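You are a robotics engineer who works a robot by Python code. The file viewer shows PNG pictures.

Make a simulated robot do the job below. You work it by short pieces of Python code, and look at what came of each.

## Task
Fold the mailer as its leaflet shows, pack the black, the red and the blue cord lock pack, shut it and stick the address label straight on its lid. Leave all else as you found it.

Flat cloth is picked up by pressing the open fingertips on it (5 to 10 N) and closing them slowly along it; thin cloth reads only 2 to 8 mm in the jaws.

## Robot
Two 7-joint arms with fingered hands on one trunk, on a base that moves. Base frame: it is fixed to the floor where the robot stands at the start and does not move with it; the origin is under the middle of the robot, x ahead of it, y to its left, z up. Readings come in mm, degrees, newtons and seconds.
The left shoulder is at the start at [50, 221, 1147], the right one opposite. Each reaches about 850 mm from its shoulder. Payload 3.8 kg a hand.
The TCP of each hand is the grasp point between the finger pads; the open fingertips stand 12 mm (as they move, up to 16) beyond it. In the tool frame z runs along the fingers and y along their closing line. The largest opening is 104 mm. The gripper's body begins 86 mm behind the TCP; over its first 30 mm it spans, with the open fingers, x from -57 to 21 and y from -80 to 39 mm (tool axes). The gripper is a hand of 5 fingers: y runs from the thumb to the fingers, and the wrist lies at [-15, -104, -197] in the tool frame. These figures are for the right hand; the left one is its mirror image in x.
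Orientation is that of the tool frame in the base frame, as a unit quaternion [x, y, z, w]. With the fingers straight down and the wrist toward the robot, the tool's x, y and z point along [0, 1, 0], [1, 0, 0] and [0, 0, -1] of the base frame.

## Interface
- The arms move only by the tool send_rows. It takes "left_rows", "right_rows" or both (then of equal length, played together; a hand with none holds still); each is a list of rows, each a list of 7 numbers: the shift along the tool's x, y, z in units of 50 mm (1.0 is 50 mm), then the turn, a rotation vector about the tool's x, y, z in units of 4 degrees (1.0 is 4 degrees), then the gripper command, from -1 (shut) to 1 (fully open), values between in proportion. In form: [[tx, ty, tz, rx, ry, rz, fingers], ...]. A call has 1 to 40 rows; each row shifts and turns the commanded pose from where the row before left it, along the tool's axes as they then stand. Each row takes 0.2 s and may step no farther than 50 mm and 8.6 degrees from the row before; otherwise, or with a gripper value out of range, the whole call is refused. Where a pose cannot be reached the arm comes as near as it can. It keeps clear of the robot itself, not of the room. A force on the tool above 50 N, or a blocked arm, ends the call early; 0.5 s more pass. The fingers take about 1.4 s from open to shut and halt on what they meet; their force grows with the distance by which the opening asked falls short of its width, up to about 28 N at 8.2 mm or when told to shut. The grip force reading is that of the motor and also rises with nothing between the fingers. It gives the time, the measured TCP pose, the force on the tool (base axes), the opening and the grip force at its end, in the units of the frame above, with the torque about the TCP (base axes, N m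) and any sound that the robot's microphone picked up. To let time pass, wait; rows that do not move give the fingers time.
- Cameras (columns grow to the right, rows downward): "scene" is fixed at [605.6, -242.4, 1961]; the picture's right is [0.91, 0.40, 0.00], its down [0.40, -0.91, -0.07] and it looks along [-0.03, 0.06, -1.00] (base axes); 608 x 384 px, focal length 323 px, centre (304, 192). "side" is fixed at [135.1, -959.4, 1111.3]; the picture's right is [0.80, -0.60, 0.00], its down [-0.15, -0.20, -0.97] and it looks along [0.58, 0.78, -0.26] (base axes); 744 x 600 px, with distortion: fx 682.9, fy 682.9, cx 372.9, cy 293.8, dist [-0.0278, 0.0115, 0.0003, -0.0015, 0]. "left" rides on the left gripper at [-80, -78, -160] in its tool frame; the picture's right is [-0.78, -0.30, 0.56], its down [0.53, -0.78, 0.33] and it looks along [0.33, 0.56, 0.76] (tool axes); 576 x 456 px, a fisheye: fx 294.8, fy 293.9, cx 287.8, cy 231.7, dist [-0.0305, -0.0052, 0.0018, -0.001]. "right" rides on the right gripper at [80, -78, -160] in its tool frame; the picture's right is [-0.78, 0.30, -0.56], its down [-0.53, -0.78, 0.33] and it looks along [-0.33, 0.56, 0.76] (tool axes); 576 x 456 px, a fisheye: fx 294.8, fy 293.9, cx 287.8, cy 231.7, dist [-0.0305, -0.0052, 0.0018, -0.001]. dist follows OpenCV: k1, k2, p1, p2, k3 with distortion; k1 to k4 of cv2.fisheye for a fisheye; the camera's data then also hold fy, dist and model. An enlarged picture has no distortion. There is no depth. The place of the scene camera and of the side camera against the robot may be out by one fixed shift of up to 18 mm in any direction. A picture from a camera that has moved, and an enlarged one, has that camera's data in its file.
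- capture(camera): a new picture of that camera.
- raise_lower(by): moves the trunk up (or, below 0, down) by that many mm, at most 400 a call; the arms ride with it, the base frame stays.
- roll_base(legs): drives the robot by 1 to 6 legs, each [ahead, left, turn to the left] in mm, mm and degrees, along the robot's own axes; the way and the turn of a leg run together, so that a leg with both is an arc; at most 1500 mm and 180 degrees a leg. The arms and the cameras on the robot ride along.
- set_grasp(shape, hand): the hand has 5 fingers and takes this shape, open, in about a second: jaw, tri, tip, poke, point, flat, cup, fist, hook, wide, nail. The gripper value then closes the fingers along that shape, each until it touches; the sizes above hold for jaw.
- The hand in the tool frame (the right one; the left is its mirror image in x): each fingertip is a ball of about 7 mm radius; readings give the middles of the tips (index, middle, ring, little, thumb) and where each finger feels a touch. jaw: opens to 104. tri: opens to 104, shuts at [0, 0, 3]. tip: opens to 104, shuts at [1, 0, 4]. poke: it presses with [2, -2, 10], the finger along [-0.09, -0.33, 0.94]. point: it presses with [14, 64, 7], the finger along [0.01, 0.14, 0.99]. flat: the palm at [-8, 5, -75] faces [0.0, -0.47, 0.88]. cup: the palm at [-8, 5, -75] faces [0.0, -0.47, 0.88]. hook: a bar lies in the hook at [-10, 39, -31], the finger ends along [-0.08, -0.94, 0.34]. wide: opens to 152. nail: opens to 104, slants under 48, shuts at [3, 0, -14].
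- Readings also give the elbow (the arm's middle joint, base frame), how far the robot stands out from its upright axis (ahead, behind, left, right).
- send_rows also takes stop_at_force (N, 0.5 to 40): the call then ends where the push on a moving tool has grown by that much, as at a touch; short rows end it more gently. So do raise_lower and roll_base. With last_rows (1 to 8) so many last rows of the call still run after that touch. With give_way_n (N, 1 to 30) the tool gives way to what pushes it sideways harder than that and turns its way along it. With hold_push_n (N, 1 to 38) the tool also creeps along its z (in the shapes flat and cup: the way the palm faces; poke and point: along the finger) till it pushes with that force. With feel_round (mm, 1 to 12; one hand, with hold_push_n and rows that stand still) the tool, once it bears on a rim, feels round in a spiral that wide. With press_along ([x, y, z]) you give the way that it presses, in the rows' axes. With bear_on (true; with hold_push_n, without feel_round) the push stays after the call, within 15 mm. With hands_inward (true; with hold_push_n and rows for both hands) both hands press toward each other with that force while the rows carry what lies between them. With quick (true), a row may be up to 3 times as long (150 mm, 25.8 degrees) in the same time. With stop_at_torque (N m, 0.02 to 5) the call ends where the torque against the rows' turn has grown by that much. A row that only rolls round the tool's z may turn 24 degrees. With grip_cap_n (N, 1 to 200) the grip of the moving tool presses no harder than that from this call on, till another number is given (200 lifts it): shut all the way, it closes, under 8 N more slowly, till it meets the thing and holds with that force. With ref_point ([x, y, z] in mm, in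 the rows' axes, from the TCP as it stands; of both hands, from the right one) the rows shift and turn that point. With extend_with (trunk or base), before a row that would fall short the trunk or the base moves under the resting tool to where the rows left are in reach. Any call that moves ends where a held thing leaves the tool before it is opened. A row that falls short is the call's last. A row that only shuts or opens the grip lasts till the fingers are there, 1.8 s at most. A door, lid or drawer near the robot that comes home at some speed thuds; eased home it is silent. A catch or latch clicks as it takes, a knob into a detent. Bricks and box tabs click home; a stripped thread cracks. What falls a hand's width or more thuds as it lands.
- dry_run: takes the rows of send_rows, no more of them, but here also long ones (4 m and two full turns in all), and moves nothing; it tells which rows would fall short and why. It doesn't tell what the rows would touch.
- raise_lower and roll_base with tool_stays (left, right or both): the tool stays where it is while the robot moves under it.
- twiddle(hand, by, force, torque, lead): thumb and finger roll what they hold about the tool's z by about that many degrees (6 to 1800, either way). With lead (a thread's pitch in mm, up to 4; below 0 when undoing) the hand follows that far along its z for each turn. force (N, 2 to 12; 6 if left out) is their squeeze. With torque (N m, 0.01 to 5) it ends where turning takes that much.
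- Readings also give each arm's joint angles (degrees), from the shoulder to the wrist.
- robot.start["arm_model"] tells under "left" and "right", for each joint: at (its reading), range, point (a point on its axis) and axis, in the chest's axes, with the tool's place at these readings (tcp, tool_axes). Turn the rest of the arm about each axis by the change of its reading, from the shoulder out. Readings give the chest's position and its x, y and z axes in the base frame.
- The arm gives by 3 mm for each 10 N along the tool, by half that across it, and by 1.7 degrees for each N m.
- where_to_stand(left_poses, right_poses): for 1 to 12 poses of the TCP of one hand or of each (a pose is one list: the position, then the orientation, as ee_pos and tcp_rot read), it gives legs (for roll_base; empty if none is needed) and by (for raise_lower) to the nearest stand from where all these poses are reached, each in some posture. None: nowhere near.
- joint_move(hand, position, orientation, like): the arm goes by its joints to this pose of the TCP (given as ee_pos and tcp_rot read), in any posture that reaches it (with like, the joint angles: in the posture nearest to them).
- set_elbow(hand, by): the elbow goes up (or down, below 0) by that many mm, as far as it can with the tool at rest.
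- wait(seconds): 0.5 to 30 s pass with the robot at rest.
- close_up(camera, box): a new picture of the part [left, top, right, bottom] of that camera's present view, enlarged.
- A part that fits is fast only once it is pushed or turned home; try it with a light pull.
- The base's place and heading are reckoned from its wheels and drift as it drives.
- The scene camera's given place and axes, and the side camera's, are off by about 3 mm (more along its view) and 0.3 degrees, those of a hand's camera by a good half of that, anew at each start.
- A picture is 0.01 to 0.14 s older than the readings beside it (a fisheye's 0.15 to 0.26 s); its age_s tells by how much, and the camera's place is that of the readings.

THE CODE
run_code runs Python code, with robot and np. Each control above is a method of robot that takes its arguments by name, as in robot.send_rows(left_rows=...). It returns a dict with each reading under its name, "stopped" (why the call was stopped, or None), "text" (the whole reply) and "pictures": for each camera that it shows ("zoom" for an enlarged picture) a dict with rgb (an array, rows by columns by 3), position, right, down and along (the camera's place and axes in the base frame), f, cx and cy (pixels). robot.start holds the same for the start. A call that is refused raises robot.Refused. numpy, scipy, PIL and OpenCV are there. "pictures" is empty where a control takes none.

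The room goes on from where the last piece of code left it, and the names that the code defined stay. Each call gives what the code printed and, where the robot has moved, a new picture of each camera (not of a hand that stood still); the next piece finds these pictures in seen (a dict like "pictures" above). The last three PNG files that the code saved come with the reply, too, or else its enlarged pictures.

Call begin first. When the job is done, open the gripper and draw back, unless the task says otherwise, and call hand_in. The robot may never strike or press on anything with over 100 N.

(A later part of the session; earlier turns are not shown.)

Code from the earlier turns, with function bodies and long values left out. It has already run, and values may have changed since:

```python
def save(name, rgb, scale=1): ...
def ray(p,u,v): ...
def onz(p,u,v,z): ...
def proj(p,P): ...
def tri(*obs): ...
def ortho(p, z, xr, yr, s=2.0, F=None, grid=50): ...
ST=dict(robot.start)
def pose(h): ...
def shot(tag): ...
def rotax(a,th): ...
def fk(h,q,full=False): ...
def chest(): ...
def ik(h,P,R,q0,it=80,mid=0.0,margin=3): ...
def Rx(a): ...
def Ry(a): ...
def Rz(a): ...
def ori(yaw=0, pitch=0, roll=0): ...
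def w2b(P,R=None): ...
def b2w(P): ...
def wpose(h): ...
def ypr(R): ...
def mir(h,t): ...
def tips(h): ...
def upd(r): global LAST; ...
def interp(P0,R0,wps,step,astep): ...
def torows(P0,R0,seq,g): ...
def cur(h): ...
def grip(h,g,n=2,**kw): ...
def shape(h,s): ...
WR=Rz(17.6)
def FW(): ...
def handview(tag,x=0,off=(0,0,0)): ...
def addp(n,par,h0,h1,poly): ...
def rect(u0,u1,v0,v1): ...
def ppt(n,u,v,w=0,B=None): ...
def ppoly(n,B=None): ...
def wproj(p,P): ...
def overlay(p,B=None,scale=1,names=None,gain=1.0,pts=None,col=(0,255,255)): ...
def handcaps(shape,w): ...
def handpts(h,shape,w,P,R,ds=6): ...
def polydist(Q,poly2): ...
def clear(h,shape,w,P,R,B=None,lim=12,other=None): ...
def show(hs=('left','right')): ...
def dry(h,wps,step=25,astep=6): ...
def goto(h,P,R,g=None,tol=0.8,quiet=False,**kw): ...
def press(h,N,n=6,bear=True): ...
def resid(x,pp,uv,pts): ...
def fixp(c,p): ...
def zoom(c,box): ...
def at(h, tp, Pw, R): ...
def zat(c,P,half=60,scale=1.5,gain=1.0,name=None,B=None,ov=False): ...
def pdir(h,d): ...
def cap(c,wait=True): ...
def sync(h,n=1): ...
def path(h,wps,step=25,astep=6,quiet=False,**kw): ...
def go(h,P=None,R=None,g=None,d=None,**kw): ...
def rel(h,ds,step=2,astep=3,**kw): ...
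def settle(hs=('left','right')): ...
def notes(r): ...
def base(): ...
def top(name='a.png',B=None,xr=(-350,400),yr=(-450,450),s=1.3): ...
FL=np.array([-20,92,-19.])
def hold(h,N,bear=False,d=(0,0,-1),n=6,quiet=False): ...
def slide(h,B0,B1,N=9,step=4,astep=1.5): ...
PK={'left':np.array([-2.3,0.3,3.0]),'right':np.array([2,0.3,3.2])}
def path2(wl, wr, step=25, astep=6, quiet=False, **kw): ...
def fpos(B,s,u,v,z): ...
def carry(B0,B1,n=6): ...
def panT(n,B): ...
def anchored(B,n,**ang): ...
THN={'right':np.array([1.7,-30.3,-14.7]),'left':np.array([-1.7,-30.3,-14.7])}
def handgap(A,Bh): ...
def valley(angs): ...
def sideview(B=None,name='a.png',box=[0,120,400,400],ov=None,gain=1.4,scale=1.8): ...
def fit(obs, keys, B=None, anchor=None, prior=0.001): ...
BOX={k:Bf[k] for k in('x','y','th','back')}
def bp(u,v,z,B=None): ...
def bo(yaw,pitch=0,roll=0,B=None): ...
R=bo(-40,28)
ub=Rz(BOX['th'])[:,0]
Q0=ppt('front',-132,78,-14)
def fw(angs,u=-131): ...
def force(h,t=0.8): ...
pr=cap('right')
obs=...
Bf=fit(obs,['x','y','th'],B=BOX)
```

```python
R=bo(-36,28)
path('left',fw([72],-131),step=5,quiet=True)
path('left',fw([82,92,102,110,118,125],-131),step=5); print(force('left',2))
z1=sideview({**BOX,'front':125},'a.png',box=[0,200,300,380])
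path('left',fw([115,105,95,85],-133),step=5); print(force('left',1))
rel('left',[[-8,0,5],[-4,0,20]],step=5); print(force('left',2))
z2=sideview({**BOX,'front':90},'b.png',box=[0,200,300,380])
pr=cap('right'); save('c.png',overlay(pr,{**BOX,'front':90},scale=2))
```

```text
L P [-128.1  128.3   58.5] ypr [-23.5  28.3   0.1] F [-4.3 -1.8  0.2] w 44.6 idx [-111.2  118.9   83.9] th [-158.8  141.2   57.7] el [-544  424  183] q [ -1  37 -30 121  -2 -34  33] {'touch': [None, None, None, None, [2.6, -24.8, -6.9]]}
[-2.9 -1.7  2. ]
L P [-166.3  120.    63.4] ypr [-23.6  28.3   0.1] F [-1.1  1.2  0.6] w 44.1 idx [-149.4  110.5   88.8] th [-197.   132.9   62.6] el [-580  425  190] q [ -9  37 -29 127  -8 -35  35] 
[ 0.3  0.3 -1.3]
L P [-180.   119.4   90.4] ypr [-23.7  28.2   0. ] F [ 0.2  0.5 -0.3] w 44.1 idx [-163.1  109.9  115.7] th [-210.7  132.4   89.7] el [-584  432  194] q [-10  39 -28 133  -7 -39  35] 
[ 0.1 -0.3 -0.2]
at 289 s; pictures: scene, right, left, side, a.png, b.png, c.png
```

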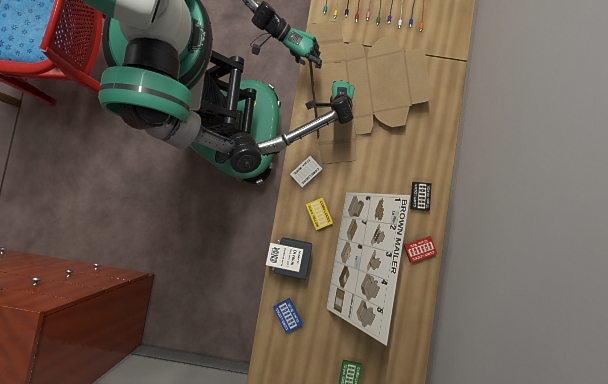

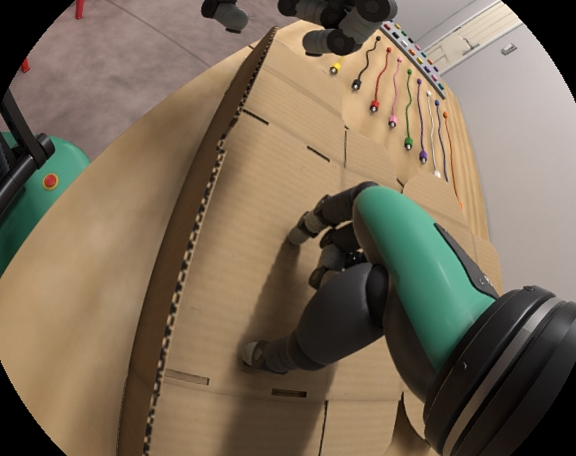

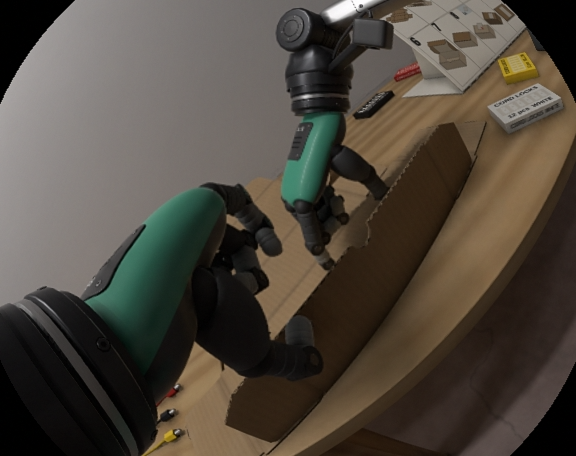

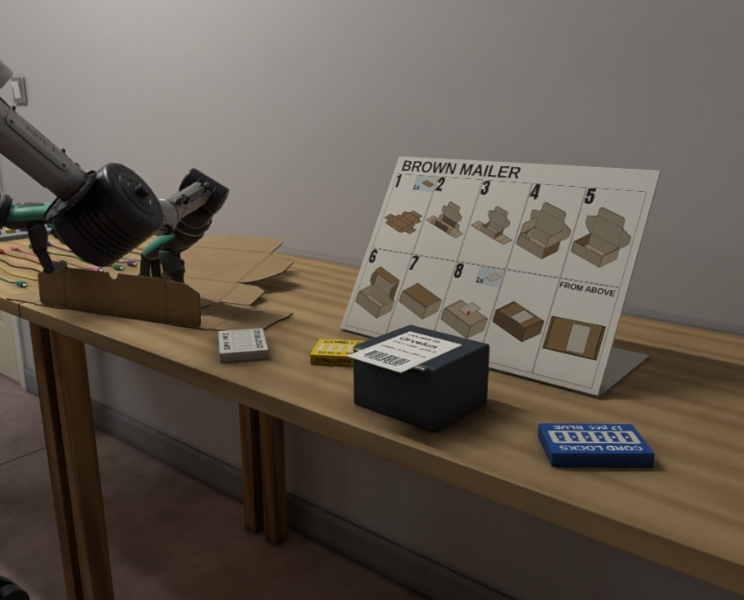

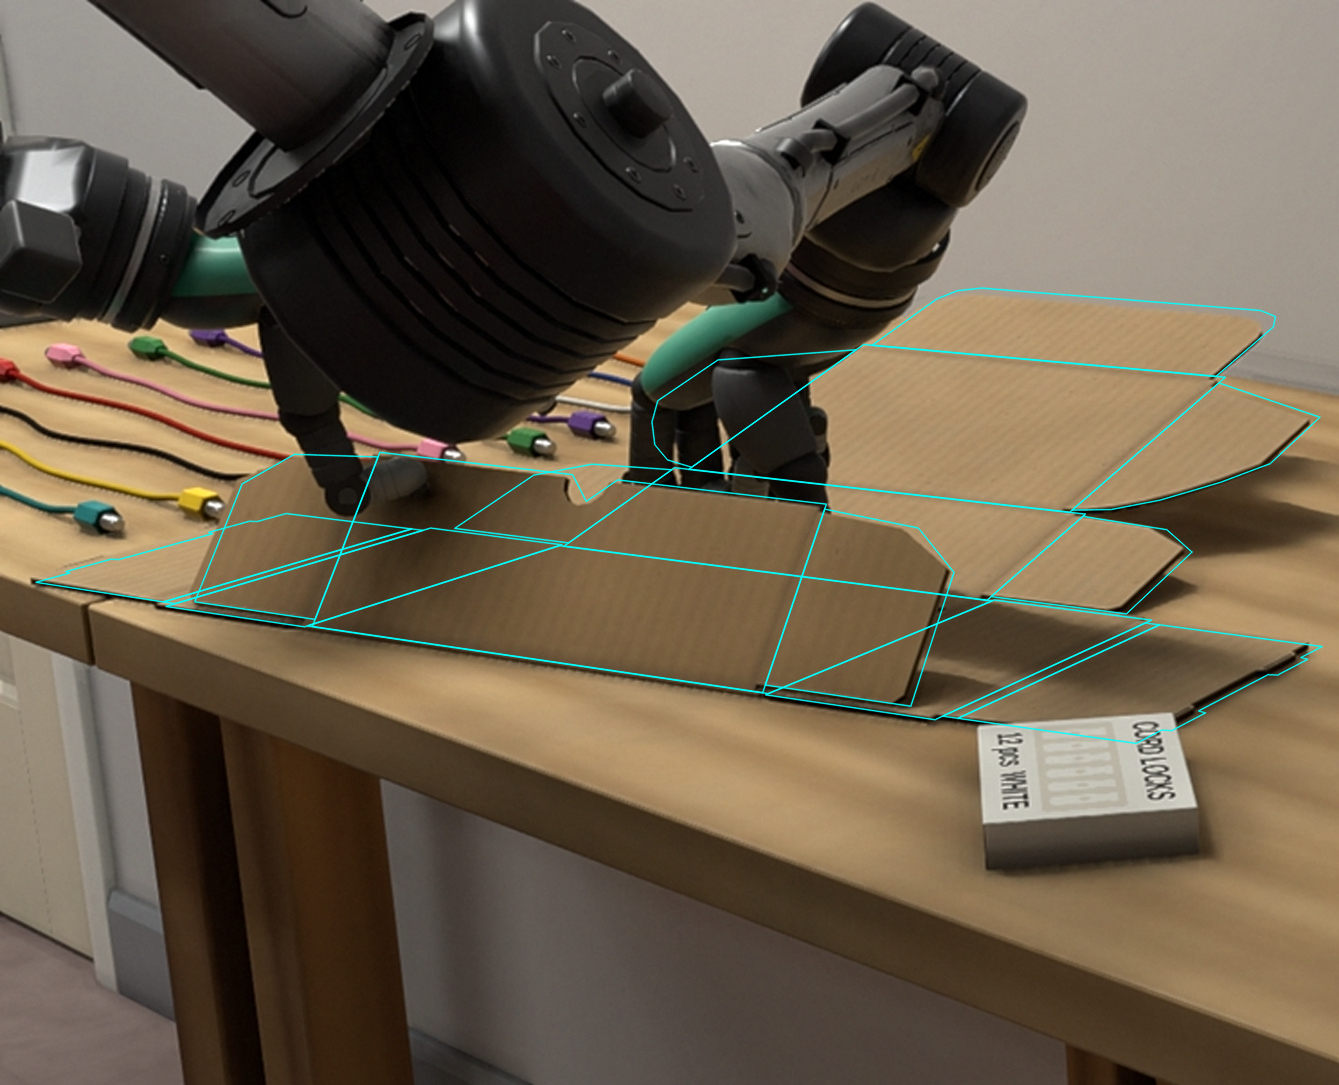

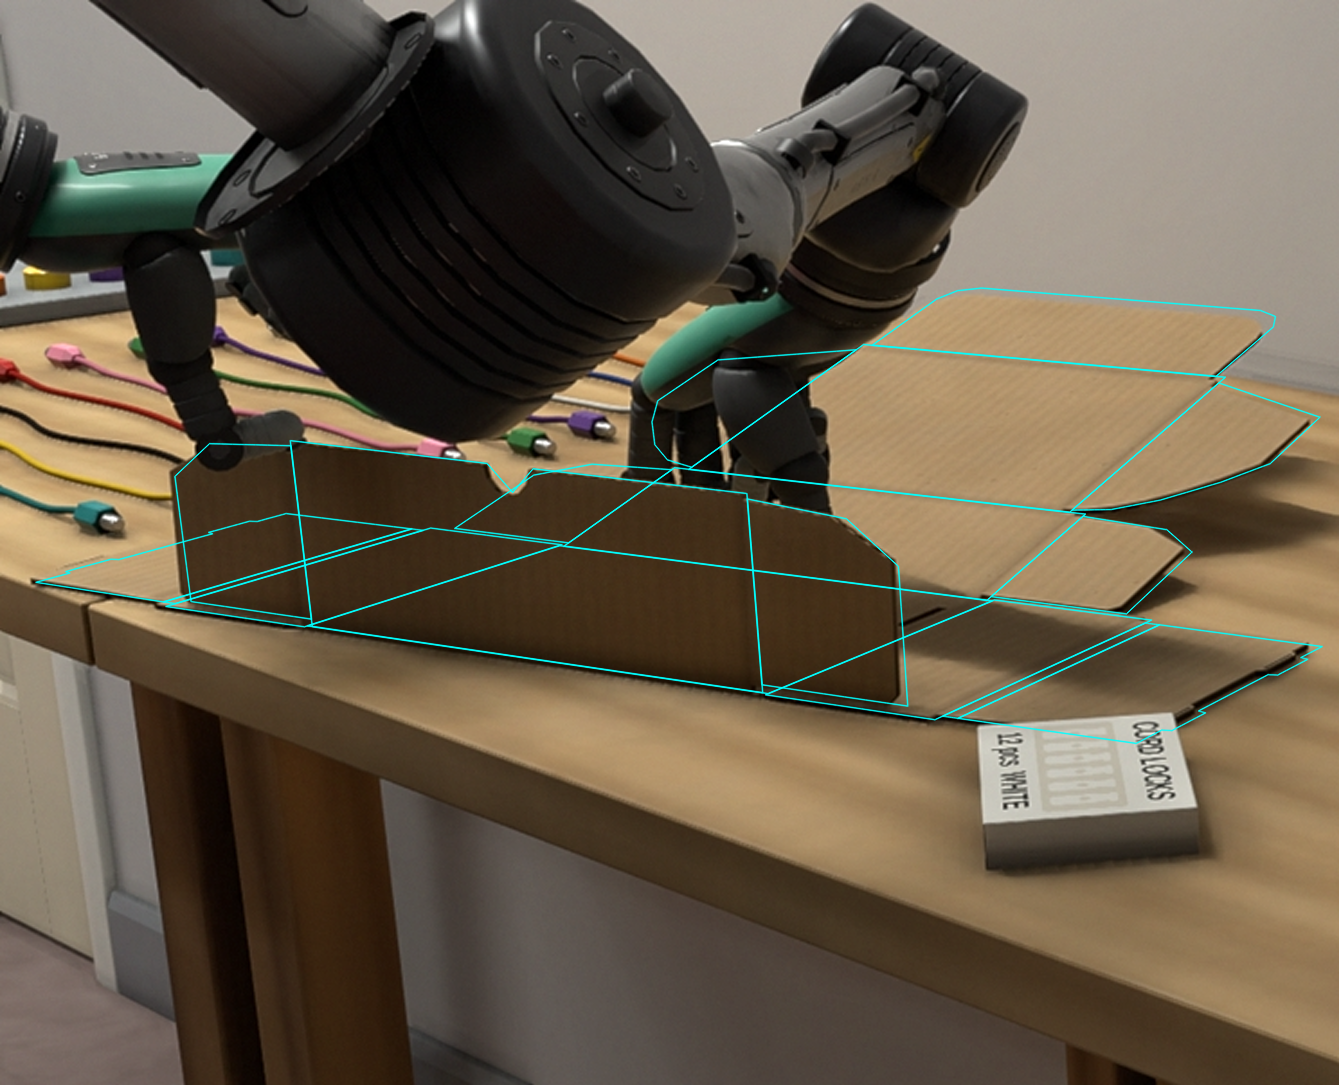

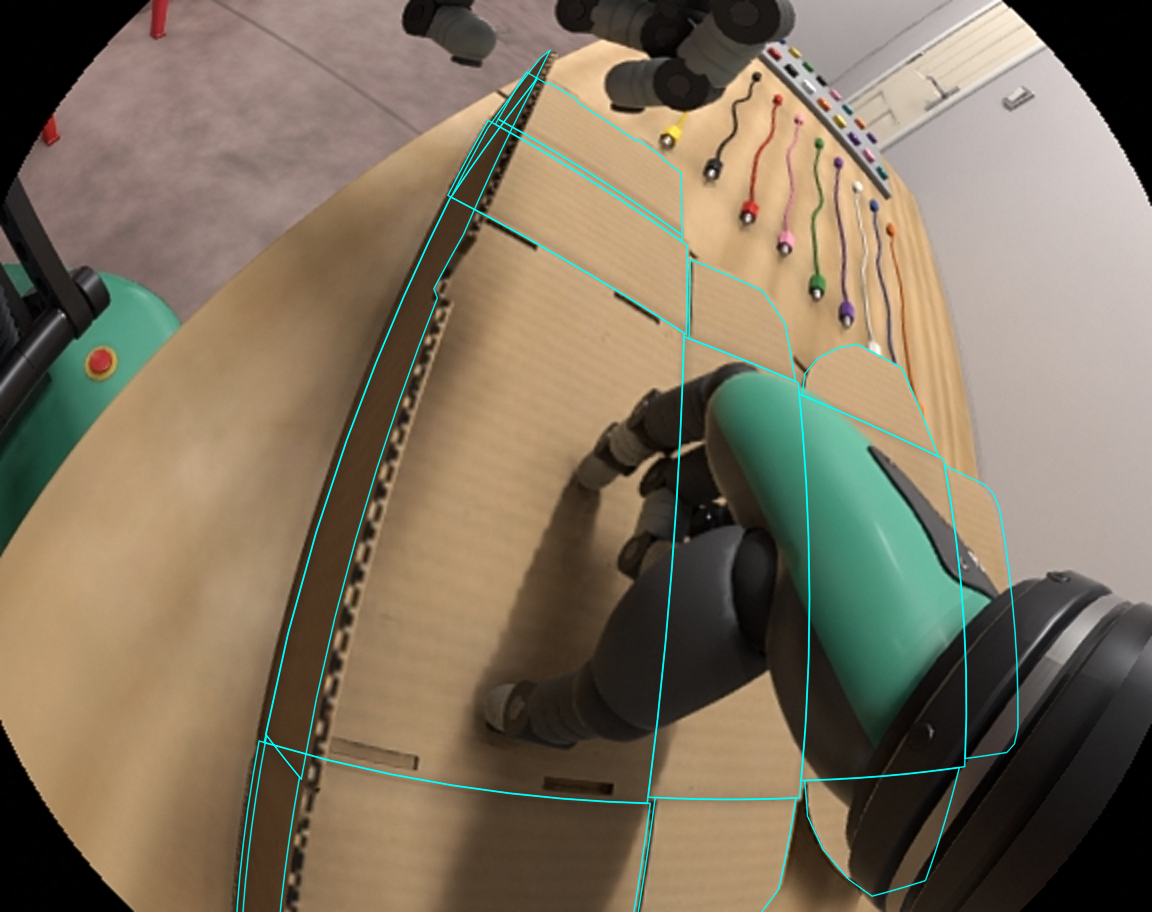

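```python
BOX['front']=91.5
def minclear(h,shape,w,P,R,B,skip=()):
    c=clear(h,shape,w,P,R,B,lim=60); c={k:v for k,v in c.items() if k not in skip}
    k=min(c,key=lambda k:c[k][1]) if c else None
    return (c[k][1],k,c[k][0]) if k else (60,None,None)
out=[]
B={**BOX,'back':120,'lid':4}
for u in (-45,-35,-25):
  for v in (0,30):
    for yw in (70,80,90):
      for pt in (20,30,40):
        for rl in (0,-10,-20):
            R=bo(yw,pt,rl); P=at('right',PK['right'],bp(u,v,10),R)
            out.append((minclear('right','poke',0,P,R,B,('floor','table')),u,v,yw,pt,rl))
out.sort(key=lambda t:-t[0][0])
for o in out[:8]: print(o)
print([o for o in out if o[2]==30][:4])
def follow(h,poses,q0=None,dc=(0,0,0),verbose=True):
    c,C=chest(); c=b2w(c)+np.array(dc); C=WR.T@C
    q=np.array(ST[h+'_joint angles'] if q0 is None else q0,float); res=[]
    for P,R in poses:
        q,ep,er=ik(h,C.T@(np.array(P)-c),C.T@R,q,it=40,mid=0.15)
        el=C@fk(h,q,True)[2][3]+c; res.append((q,ep,er,el))
        if verbose: print(q.round().astype(int),round(ep,1),round(er,1),'el',el.round())
    return res
def straddle(B,lever,vt,rel_ang,tau,n_off=-9):
    Rp,t=panT('back',B); a,b,n=Rp.T
    D=rotax(b,np.radians(rel_ang)); a2,n2=D@a,D@n
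    tz=-b*np.cos(np.radians(tau))-n2*np.sin(np.radians(tau)); ty=-n2*np.cos(np.radians(tau))+b*np.sin(np.radians(tau))
    R=np.c_[np.cross(ty,tz),ty,tz]
    return at('left',[-6,59,3.5],ppt('back',68.7+lever,vt,n_off,B),R),R
plan=[(15,185,135,0,12,-14),(30,150,125,0,8,-9),(45,120,115,0,4,-9),(60,100,110,0,0,-9),(75,90,110,3,0,-9),(90,85,110,6,0,-9),(105,85,110,10,0,-9),(118,90,110,15,0,-9)]
poses=[]
for a,lv,vt,ra,tau,no in plan:
    B={**BOX,'back':a}; P,R=straddle(B,lv,vt,ra,tau,no); poses.append((P,R)); print(a,P.round(),clear('left','jaw',104,P,R,B,lim=10))
for dc in ((0,0,0),(70,0,0)):
    print(dc); follow('left',poses[::-1],dc=dc,q0=[20,40,-10,90,0,-40,0])
```

```text
((-1, 'lid', 'palm'), -45, 0, 90, 40, 0)
((-3, 'front', 'palm'), -35, 0, 90, 40, -10)
((-5, 'front', 'link'), -45, 0, 80, 30, 0)
((-5, 'front', 't'), -25, 0, 80, 20, -20)
((-7, 'front', 'link'), -35, 0, 80, 30, -10)
((-7, 'front', 'palm'), -25, 0, 90, 40, -20)
((-8, 'lid', 'palm'), -35, 0, 80, 30, 0)
((-9, 'lid', 'palm'), -35, 0, 90, 40, 0)
[((-10, 'front', 't'), -45, 30, 70, 20, -20), ((-10, 'lid', 'palm'), -25, 30, 70, 20, -10), ((-10, 'dustR', 'wristA'), -25, 30, 80, 20, -20), ((-11, 'front', 't'), -45, 30, 70, 30, -20)]
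15 [ 96. 245.  91.] {'dustL': ('f1', -9)}
30 [ 37. 226. 117.] {'dustL': ('f2', -9)}
45 [-15. 209. 118.] {'back': ('f2', 8), 'lid': ('f1', 7), 'ebL': ('f3', -9), 'dustL': ('f0', -9)}
60 [-55. 199. 108.] {'back': ('f2', 1), 'lid': ('f1', 3), 'ebL': ('f3', -9), 'dustL': ('f0', -8)}
75 [-84. 193.  99.] {'back': ('f2', -1), 'lid': ('f1', 2), 'ebL': ('f3', -9), 'dustL': ('f0', -6)}
90 [-108.  187.   87.] {'back': ('f2', -2), 'lid': ('f0', 3), 'ebL': ('f1', -9), 'dustL': ('f0', -4)}
105 [-128.  183.   75.] {'front': ('t', -4), 'back': ('f2', -4), 'lid': ('f1', 3), 'efL': ('t', -4), 'ebL': ('f2', -9), 'dustL': ('f0', -4), 'table': ('wristA', -17)}
118 [-147.  179.   66.] {'front': ('t', 2), 'back': ('f2', -5), 'lid': ('f1', 0), 'inL': ('link', 1), 'efL': ('t', -14), 'ebL': ('f2', -8), 'dustL': ('f0', -6), 'table': ('wristA', -39)}
(0, 0, 0)
[ -9   8   8  87 122 -54 -36] 0.0 0.0 el [-590.  303.  143.]
[ -8   8   8  90 113 -51 -21] 0.0 0.0 el [-584.  304.  142.]
[ -6  12   6  94 104 -45   0] 0.0 0.0 el [-575.  325.  145.]
[ -3  19   2  95  95 -42  24] 0.0 0.0 el [-555.  356.  153.]
[  4  25  -2  93  87 -44  46] 0.0 0.0 el [-522.  381.  164.]
[ 15  30  -8  89  77 -50  73] 0.0 0.0 el [-475.  400.  184.]
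[ 32  30 -15  74  74 -61  86] 0.0 0.0 el [-407.  398.  215.]
[ 58  21 -23  32  73 -70  80] 0.0 0.0 el [-310.  352.  289.]
(70, 0, 0)
[-22   7  10  97 124 -56 -39] 0.0 0.0 el [-583.  299.  158.]
[-21   6  11 100 115 -52 -24] 0.0 0.0 el [-578.  297.  156.]
[-20  11   9 105 106 -46  -3] 0.0 0.0 el [-571.  320.  158.]
[-17  18   6 107  97 -42  22] 0.0 0.0 el [-554.  355.  162.]
[-11  26   3 107  88 -43  46] 0.0 0.0 el [-521.  388.  169.]
[ -1  33  -2 105  77 -48  75] 0.0 0.0 el [-473.  416.  182.]
[ 16  35  -9  93  74 -60  92] 0.0 0.0 el [-404.  423.  199.]
[ 37  32 -20  67  75 -71  95] 0.0 0.0 el [-320.  405.  232.]
at 289 s; pictures: none, as the robot has not moved
```

```python
_hc=handcaps
def handcaps(shape,w):
    if shape not in('flat','hook'): return _hc(shape,w)
    C=[c for c in _hc('poke',0) if c[0] in('link','wristA','cam','stalk','palm')]
    T=[(11,94,-21.8),(-10.3,106,-18.7),(-33,98,-22.8),(-54.7,76,-36.4)] if shape=='flat' else [(9,36,-14.5),(-9,40,-9),(-28,34,-15),(-48,27,-27)]
    M=[(8,24,-72),(-11,28,-72),(-28,24,-72),(-45,18,-76)]
    for i in range(4):
        m=np.array(M[i],float);t=np.array(T[i],float)
        if shape=='flat': pts=[m,m+(t-m)*0.5+[0,4,-6],m+(t-m)*0.78+[0,3,-4],t]
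        else: pts=[m,m+[0,36,24],t+[0,19,-8],t]
        for k in range(3): C.append((f'f{i}',pts[k],pts[k+1],8 if k<2 else 7.3))
    t=(40.6,57,-46.6) if shape=='flat' else (49,48,-42)
    C+= [('t',(8,-28,-92),(26,8,-70),13),('t',(26,8,-70),t,9)]
    return C
out=[]
B={**BOX,'back':112,'lid':12}
import itertools
for sh,tp,pts_ in (('poke',PK['right'],(40,50)),('flat',FL,(12,19))):
  for v in (-60,-30,0):
    o=[]
    for u,yw,pt,rl in itertools.product((-45,-38,-30,-20,-10,0),(80,90,100),pts_,(0,)):
        R=bo(yw,pt,rl); P=at('right',tp,bp(u,v,10),R)
        o.append((minclear('right',sh,0,P,R,B,('floor','table','sideR','inR','spineR')),sh,u,v,yw,pt,rl))
    o.sort(key=lambda t:-t[0][0]); print(o[0]); print(o[1])
```

```text
((6, 'front', 'palm'), 'poke', -45, -60, 100, 50, 0)
((5, 'lid', 'palm'), 'poke', -45, -60, 100, 40, 0)
((6, 'front', 'palm'), 'poke', -45, -30, 100, 50, 0)
((5, 'front', 'palm'), 'poke', -38, -30, 90, 50, 0)
((4, 'lid', 'palm'), 'poke', -38, 0, 90, 40, 0)
((0, 'front', 'palm'), 'poke', -45, 0, 90, 40, 0)
((-3, 'front', 't'), 'flat', 0, -60, 90, 12, 0)
((-3, 'front', 't'), 'flat', 0, -60, 90, 19, 0)
((-3, 'front', 't'), 'flat', 0, -30, 90, 12, 0)
((-3, 'front', 't'), 'flat', 0, -30, 90, 19, 0)
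((-3, 'front', 't'), 'flat', 0, 0, 90, 19, 0)
((-5, 'front', 't'), 'flat', -10, 0, 100, 19, 0)
at 289 s; pictures: none, as the robot has not moved
```

```python
IXJ=np.array([-6,33,3.5])
def straddle(B,lever,vt,rel_ang=0,tau=0,sig=0,n_off=-9):
    Rp,t=panT('back',B); a,b,n=Rp.T
    D=rotax(b,np.radians(rel_ang)); a2,n2=D@a,D@n     # rel_ang + : hand lags the panel
    tz=-b*np.cos(np.radians(tau))-n2*np.sin(np.radians(tau)); ty=-n2*np.cos(np.radians(tau))+b*np.sin(np.radians(tau))
    R=np.c_[np.cross(ty,tz),ty,tz]; R=R@Ry(sig)
    return at('left',IXJ,ppt('back',68.7+lever,vt,n_off,B),R),R
plan=[(15,180,195,0,6,0,-17),(15,180,128,0,6,0,-17),(25,170,124,0,4,0,-9),(35,150,120,0,2,5,-9),(45,135,118,0,0,10,-9),(55,125,117,0,0,15,-9),(68,120,117,0,0,18,-9),(90,120,117,0,0,22,-9),(112,120,117,0,0,28,-9)]
poses=[]
for a,lv,vt,ra,tau,sg,no in plan:
    B={**BOX,'back':a}; P,R=straddle(B,lv,vt,ra,tau,sg,no); poses.append((P,R)); print(a,P.round(),R[:,2].round(2),clear('left','jaw',52,P,R,B,lim=14), clear('right','tip',75,*wpose('right'),B={**B,'lid':10},lim=20) if a==68 else '')
res=follow('left',poses[::-1],q0=[20,40,-10,90,0,-40,0])
show('left')
```

```text
15 [ 84. 313.  62.] [ 0.24 -0.97 -0.1 ] {'table': ('f3', 8)} 
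15 [ 98. 247.  62.] [ 0.24 -0.97 -0.1 ] {'dustL': ('f3', 6), 'table': ('f3', 8)} 
25 [ 74. 239.  93.] [ 0.24 -0.97 -0.06] {'dustL': ('f3', -1)} 
35 [ 41. 230. 104.] [ 0.16 -0.98 -0.08] {'lid': ('f0', 11), 'dustL': ('f0', -1)} 
45 [ 13. 223. 110.] [ 0.09 -0.99 -0.12] {'lid': ('f0', 10), 'ebL': ('f3', 13), 'dustL': ('f0', 0)} 
55 [-12. 217. 114.] [ 0.06 -0.98 -0.21] {'lid': ('f0', 9), 'ebL': ('f3', 6), 'dustL': ('f0', -1)} 
68 [-40. 211. 117.] [ 0.09 -0.95 -0.29] {'lid': ('f0', 9), 'ebL': ('f3', 4), 'dustL': ('f0', -1)} {'floor': ('f0', 0), 'back': ('f3', 16), 'table': ('f0', 3)}
90 [-84. 202. 117.] [ 0.2  -0.91 -0.37] {'lid': ('f0', 9), 'ebL': ('f3', 6), 'dustL': ('f0', -2)} 
112 [-125.  193.  100.] [ 0.36 -0.82 -0.44] {'lid': ('f0', 9), 'ebL': ('f3', 9), 'dustL': ('f0', -3)} 
[-15  27  -2 110 102 -22 -24] 0.0 0.0 el [-610.  393.  175.]
[ -1  44 -13 105  90 -23  24] 0.0 0.0 el [-540.  458.  214.]
[ 15  43 -19  93  89 -40  46] 0.0 0.0 el [-480.  452.  220.]
[ 25  39 -21  82  90 -50  54] 0.0 0.0 el [-443.  435.  221.]
[ 31  35 -20  72  90 -56  59] 0.0 0.0 el [-416.  417.  222.]
[ 37  31 -21  62  88 -60  67] 0.0 0.0 el [-388.  401.  230.]
[ 46  26 -23  47  86 -63  72] 0.0 0.0 el [-351.  379.  250.]
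[ 59  19 -25  22  83 -68  69] 19.6 0.7 el [-306.  344.  291.]
[ 58  25 -22  22  83 -73  65] 27.0 1.0 el [-316.  371.  293.]
L P [-179.9  119.4   90.3] ypr [-23.7  28.2   0. ] F [-0.6  0.3  0.2] w 44.1 idx [-163.   109.9  115.6] th [-210.6  132.3   89.6] el [-584  432  194] q [-10  39 -28 133  -7 -39  35]
at 289 s; pictures: none, as the robot has not moved
```

```python
go('left',[-170,230,170],ori(-30,15),quiet=True)
shape('left','jaw'); grip('left',0.0,2); print(ST['left_fingertips'])
r=upd(robot.roll_base(legs=[[70,0,0]],tool_stays='right')); notes(r); settle(); print(base()); show()
P0,R0=poses[0]
Pm,Rm=poses[5]
wp=[(np.array([-60,330,200.]),Rm),(P0+[-20,30,100],R0),(P0,R0),poses[1]]+poses[2:7]
dry('left',wp)
```

```text
[[-5.0, 32.4, 4.4], [11.4, 34.1, 3.2], [27.4, 34.3, 0.3], [42.9, 36.0, -12.8], [-0.2, -34.7, 3.1]]
(array([-508.5,   39.6]), -0.5, array([-519.,   39.,  432.]))
L P [-97.8 231.3 169.4] ypr [-29.8  14.9  -0. ] F [ 0.5 -0.2  0. ] w 51.7 idx [-72.2 210.9 173.5] th [-126.4  247.4  157.5] el [-455  549  370] q [ -6  80  -8 138  45 -38  32] 
R P [-82.8  38.7  13.7] ypr [90.8  0.3 -0.2] F [-1.1  1.2 18.2] w 78.1 idx [-83.6  84.5   9.6] th [-82.2  -8.4   9.8] el [-326 -270  196] q [ 34  21 -44  89  63 -73 -53] {'touch': [[2.8, 51.1, 11.3], None, None, None, [4.1, -53.3, 10.3]]}
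every row is in reach
left fingertips at the last pose, as now bent (base frame): [[545.0, 385.0, 891.0], [537.0, 387.0, 876.0], [529.0, 392.0, 862.0], [519.0, 405.0, 852.0], [488.0, 356.0, 911.0]]
at 297 s; pictures: scene, right, left, side
```

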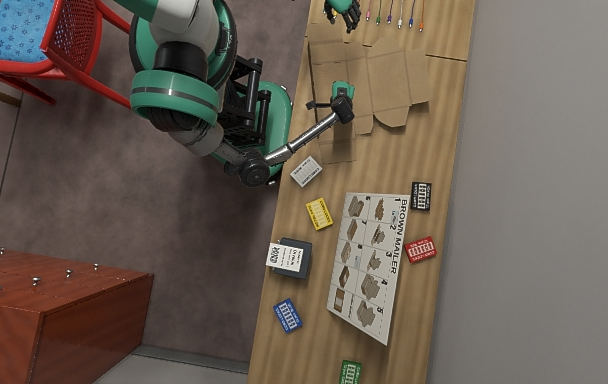

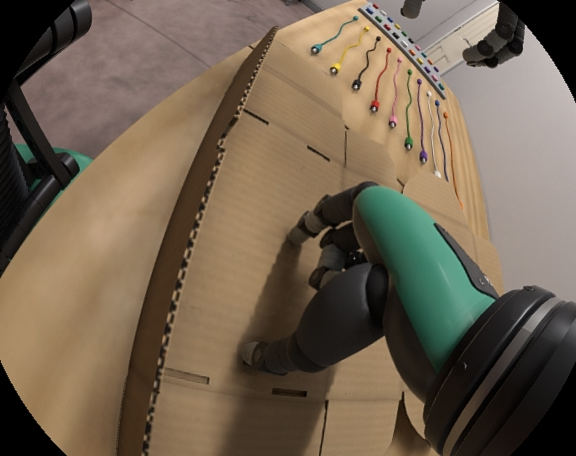

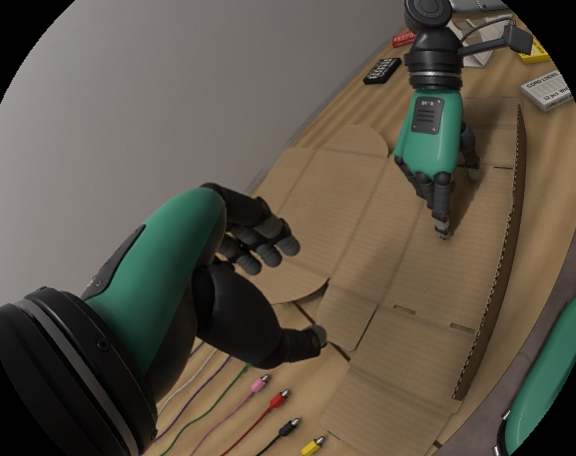

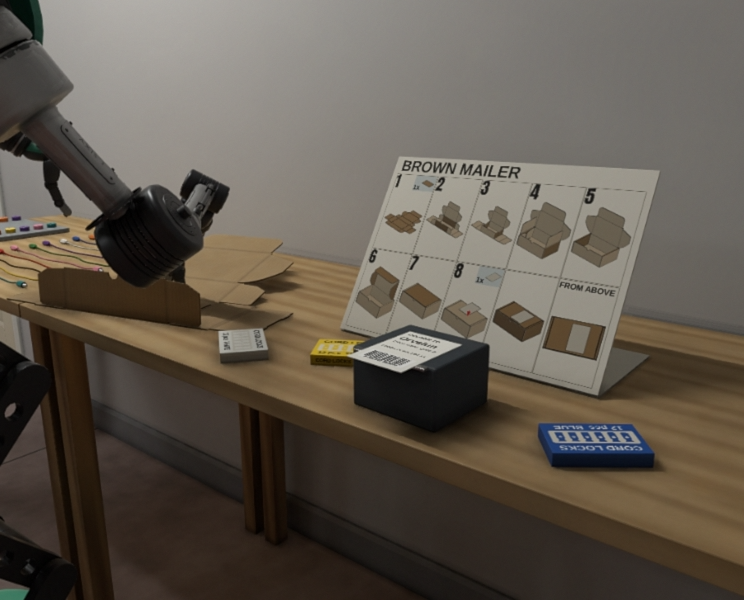

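```python
hold('right',18,bear=True,quiet=True)
B={**BOX,'back':15}
P0,R0=straddle(B,190,182,0,15,0,-15); P1,R1=straddle(B,185,135,0,10,0,-15)
X,rad,nm=handpts('left','jaw',52,P0,R0); m=X[:,1]+rad>338; print('lowest over plugs',(X[m,2]-rad[m]).min(), clear('left','jaw',52,P0,R0,B))
path('left',[(np.array([-40,320,200.]),Rm),(P0+[0,0,80],R0)])
path('left',[(P0+[0,0,25],R0)],step=10)
z=zat('side',P0,70,gain=1.5,name='a.png',ov=['dustL','lid','ebL'])
pl=cap('left'); save('b.png',overlay(pl,BOX,scale=2))
```

```text
lowest over plugs 19.375488165938307 {'dustL': ('f1', 12)}
L P [ 97.9 296.4 145.3] ypr [102.1 -75.1 -15.2] F [-0.  -0.1 -1.1] w 51.7 idx [110.1 303.1 115.3] th [ 92.2 283.  176.9] el [-316  463  285] q [ 46  48 -35  71  90 -69  98] 
L P [ 97.7 297.2  90. ] ypr [102.1 -75.2 -15.3] F [ 0.8  0.4 -0.1] w 51.7 idx [110.  303.9  60. ] th [ 92.  283.8 121.7] el [-318  450  273] q [ 44  44 -35  64  90 -65  92]
at 306 s; pictures: scene, left, side, a.png, b.png
```

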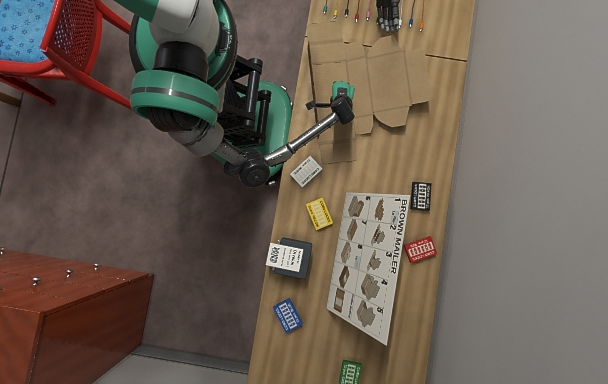

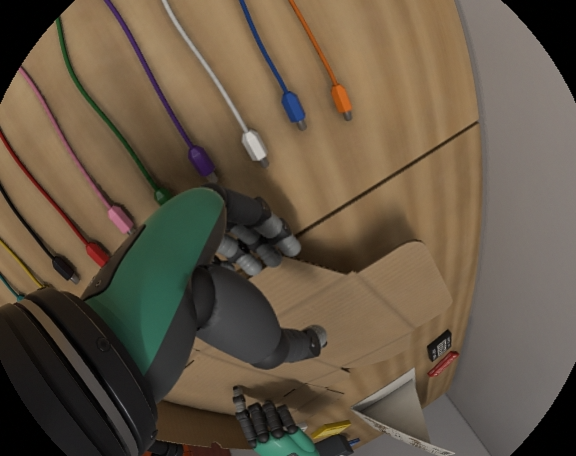

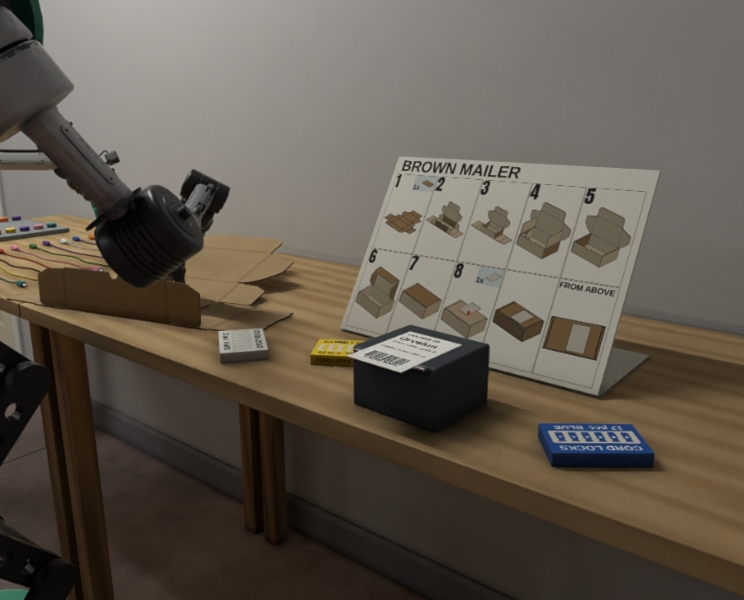

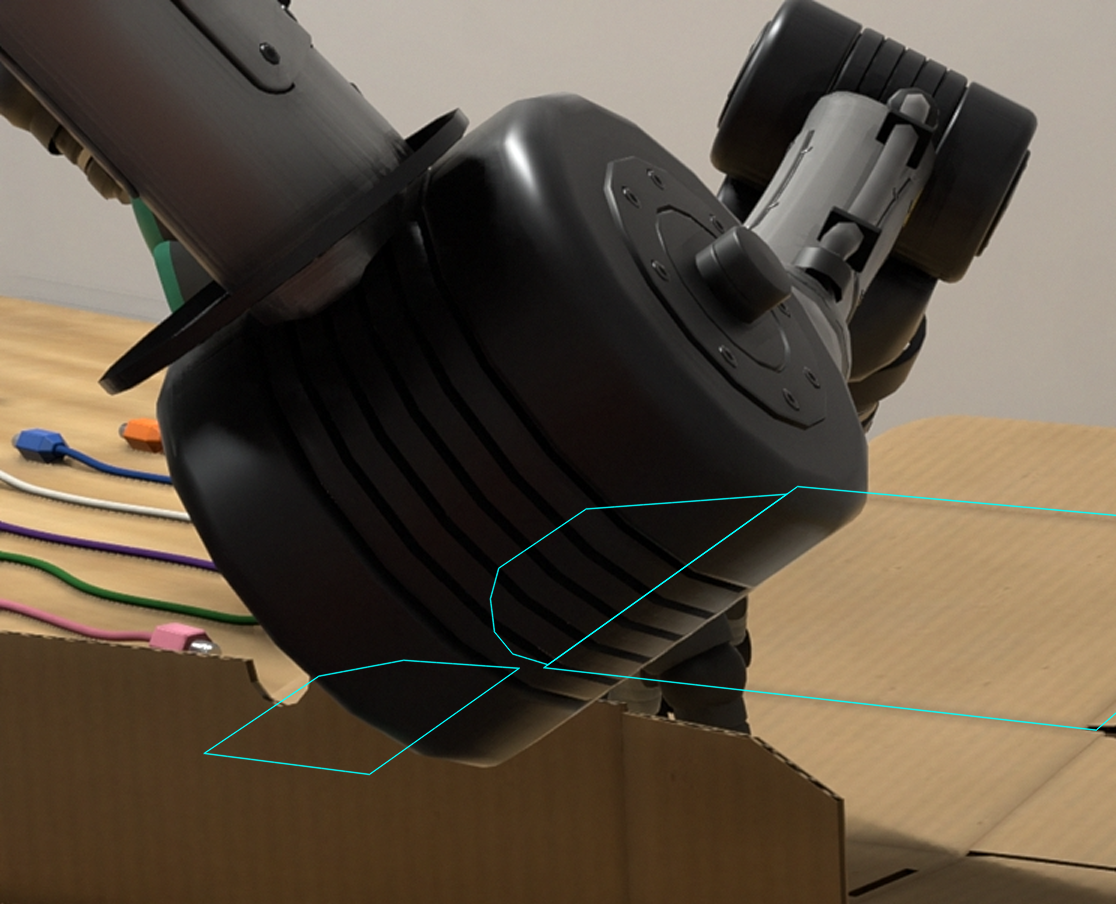

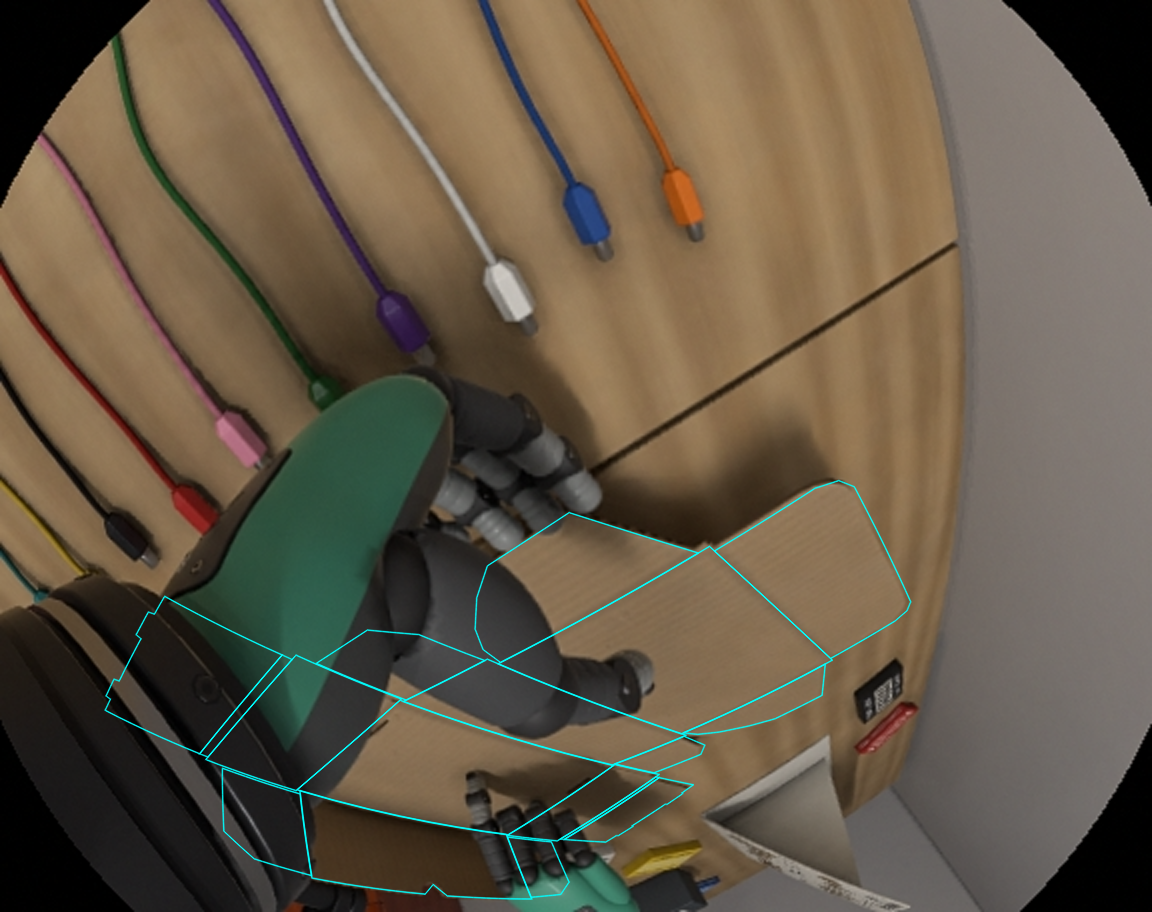

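```python
path('left',[(P0,R0)],step=5,stop_at_force=3,quiet=True)
path('left',[(P1,R1)],step=5,stop_at_force=3)
def bw(plan): return [straddle({**BOX,'back':a},lv,vt,ra,tau,sg,no) for a,lv,vt,ra,tau,sg,no in plan]
path('left',bw([(20,172,126,0,7,0,-10),(27,160,122,0,4,2,-9),(35,145,120,0,2,5,-9)]),step=6,astep=3); print(force('left'))
path('left',bw([(45,132,118,0,0,10,-9),(55,124,117,0,0,15,-9),(66,120,117,0,0,18,-9)]),step=6,astep=3); print(force('left'))
z=sideview({**BOX,'back':66},'a.png',box=[0,100,340,380])
pl=cap('left'); save('b.png',overlay(pl,{**BOX,'back':66},scale=2))
```

```text
L P [101.7 252.8  66. ] ypr [102.2 -80.1 -15.1] F [-0.2 -0.4 -0.3] w 51.7 idx [114.5 256.8  35.8] th [ 95.2 242.1  98.5] el [-307  422  256] q [ 43  38 -36  59  92 -61  88] 
L P [ 37.7 227.3 100.8] ypr [ 96.6 -84.7 -34.8] F [0.9 0.9 0. ] w 53.0 idx [ 61.3 229.6  76.6] th [ 19.2 218.8 129. ] el [-385  462  237] q [ 23  47 -27  85  98 -48  74] {'touch': [[-6.4, 26.2, 2.6], [11.7, 27.2, 3.2], None, None, None]}
[ 0.2  1.2 -1.2]
L P [-35.8 212.4 116.2] ypr [ 63.3 -54.8 -60.5] F [ 3.  -0.7 -0.1] w 52.3 idx [ -2.8 214.1 108.1] th [-66.5 202.6 129.5] el [-452  499  260] q [  3  57 -19 107  94 -29  51] {'touch': [[-7.3, 26.4, 4.3], [12.2, 26.8, 3.9], None, None, None]}
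[ 1.7  0.3 -1.9]
at 318 s; pictures: scene, left, side, a.png, b.png
```

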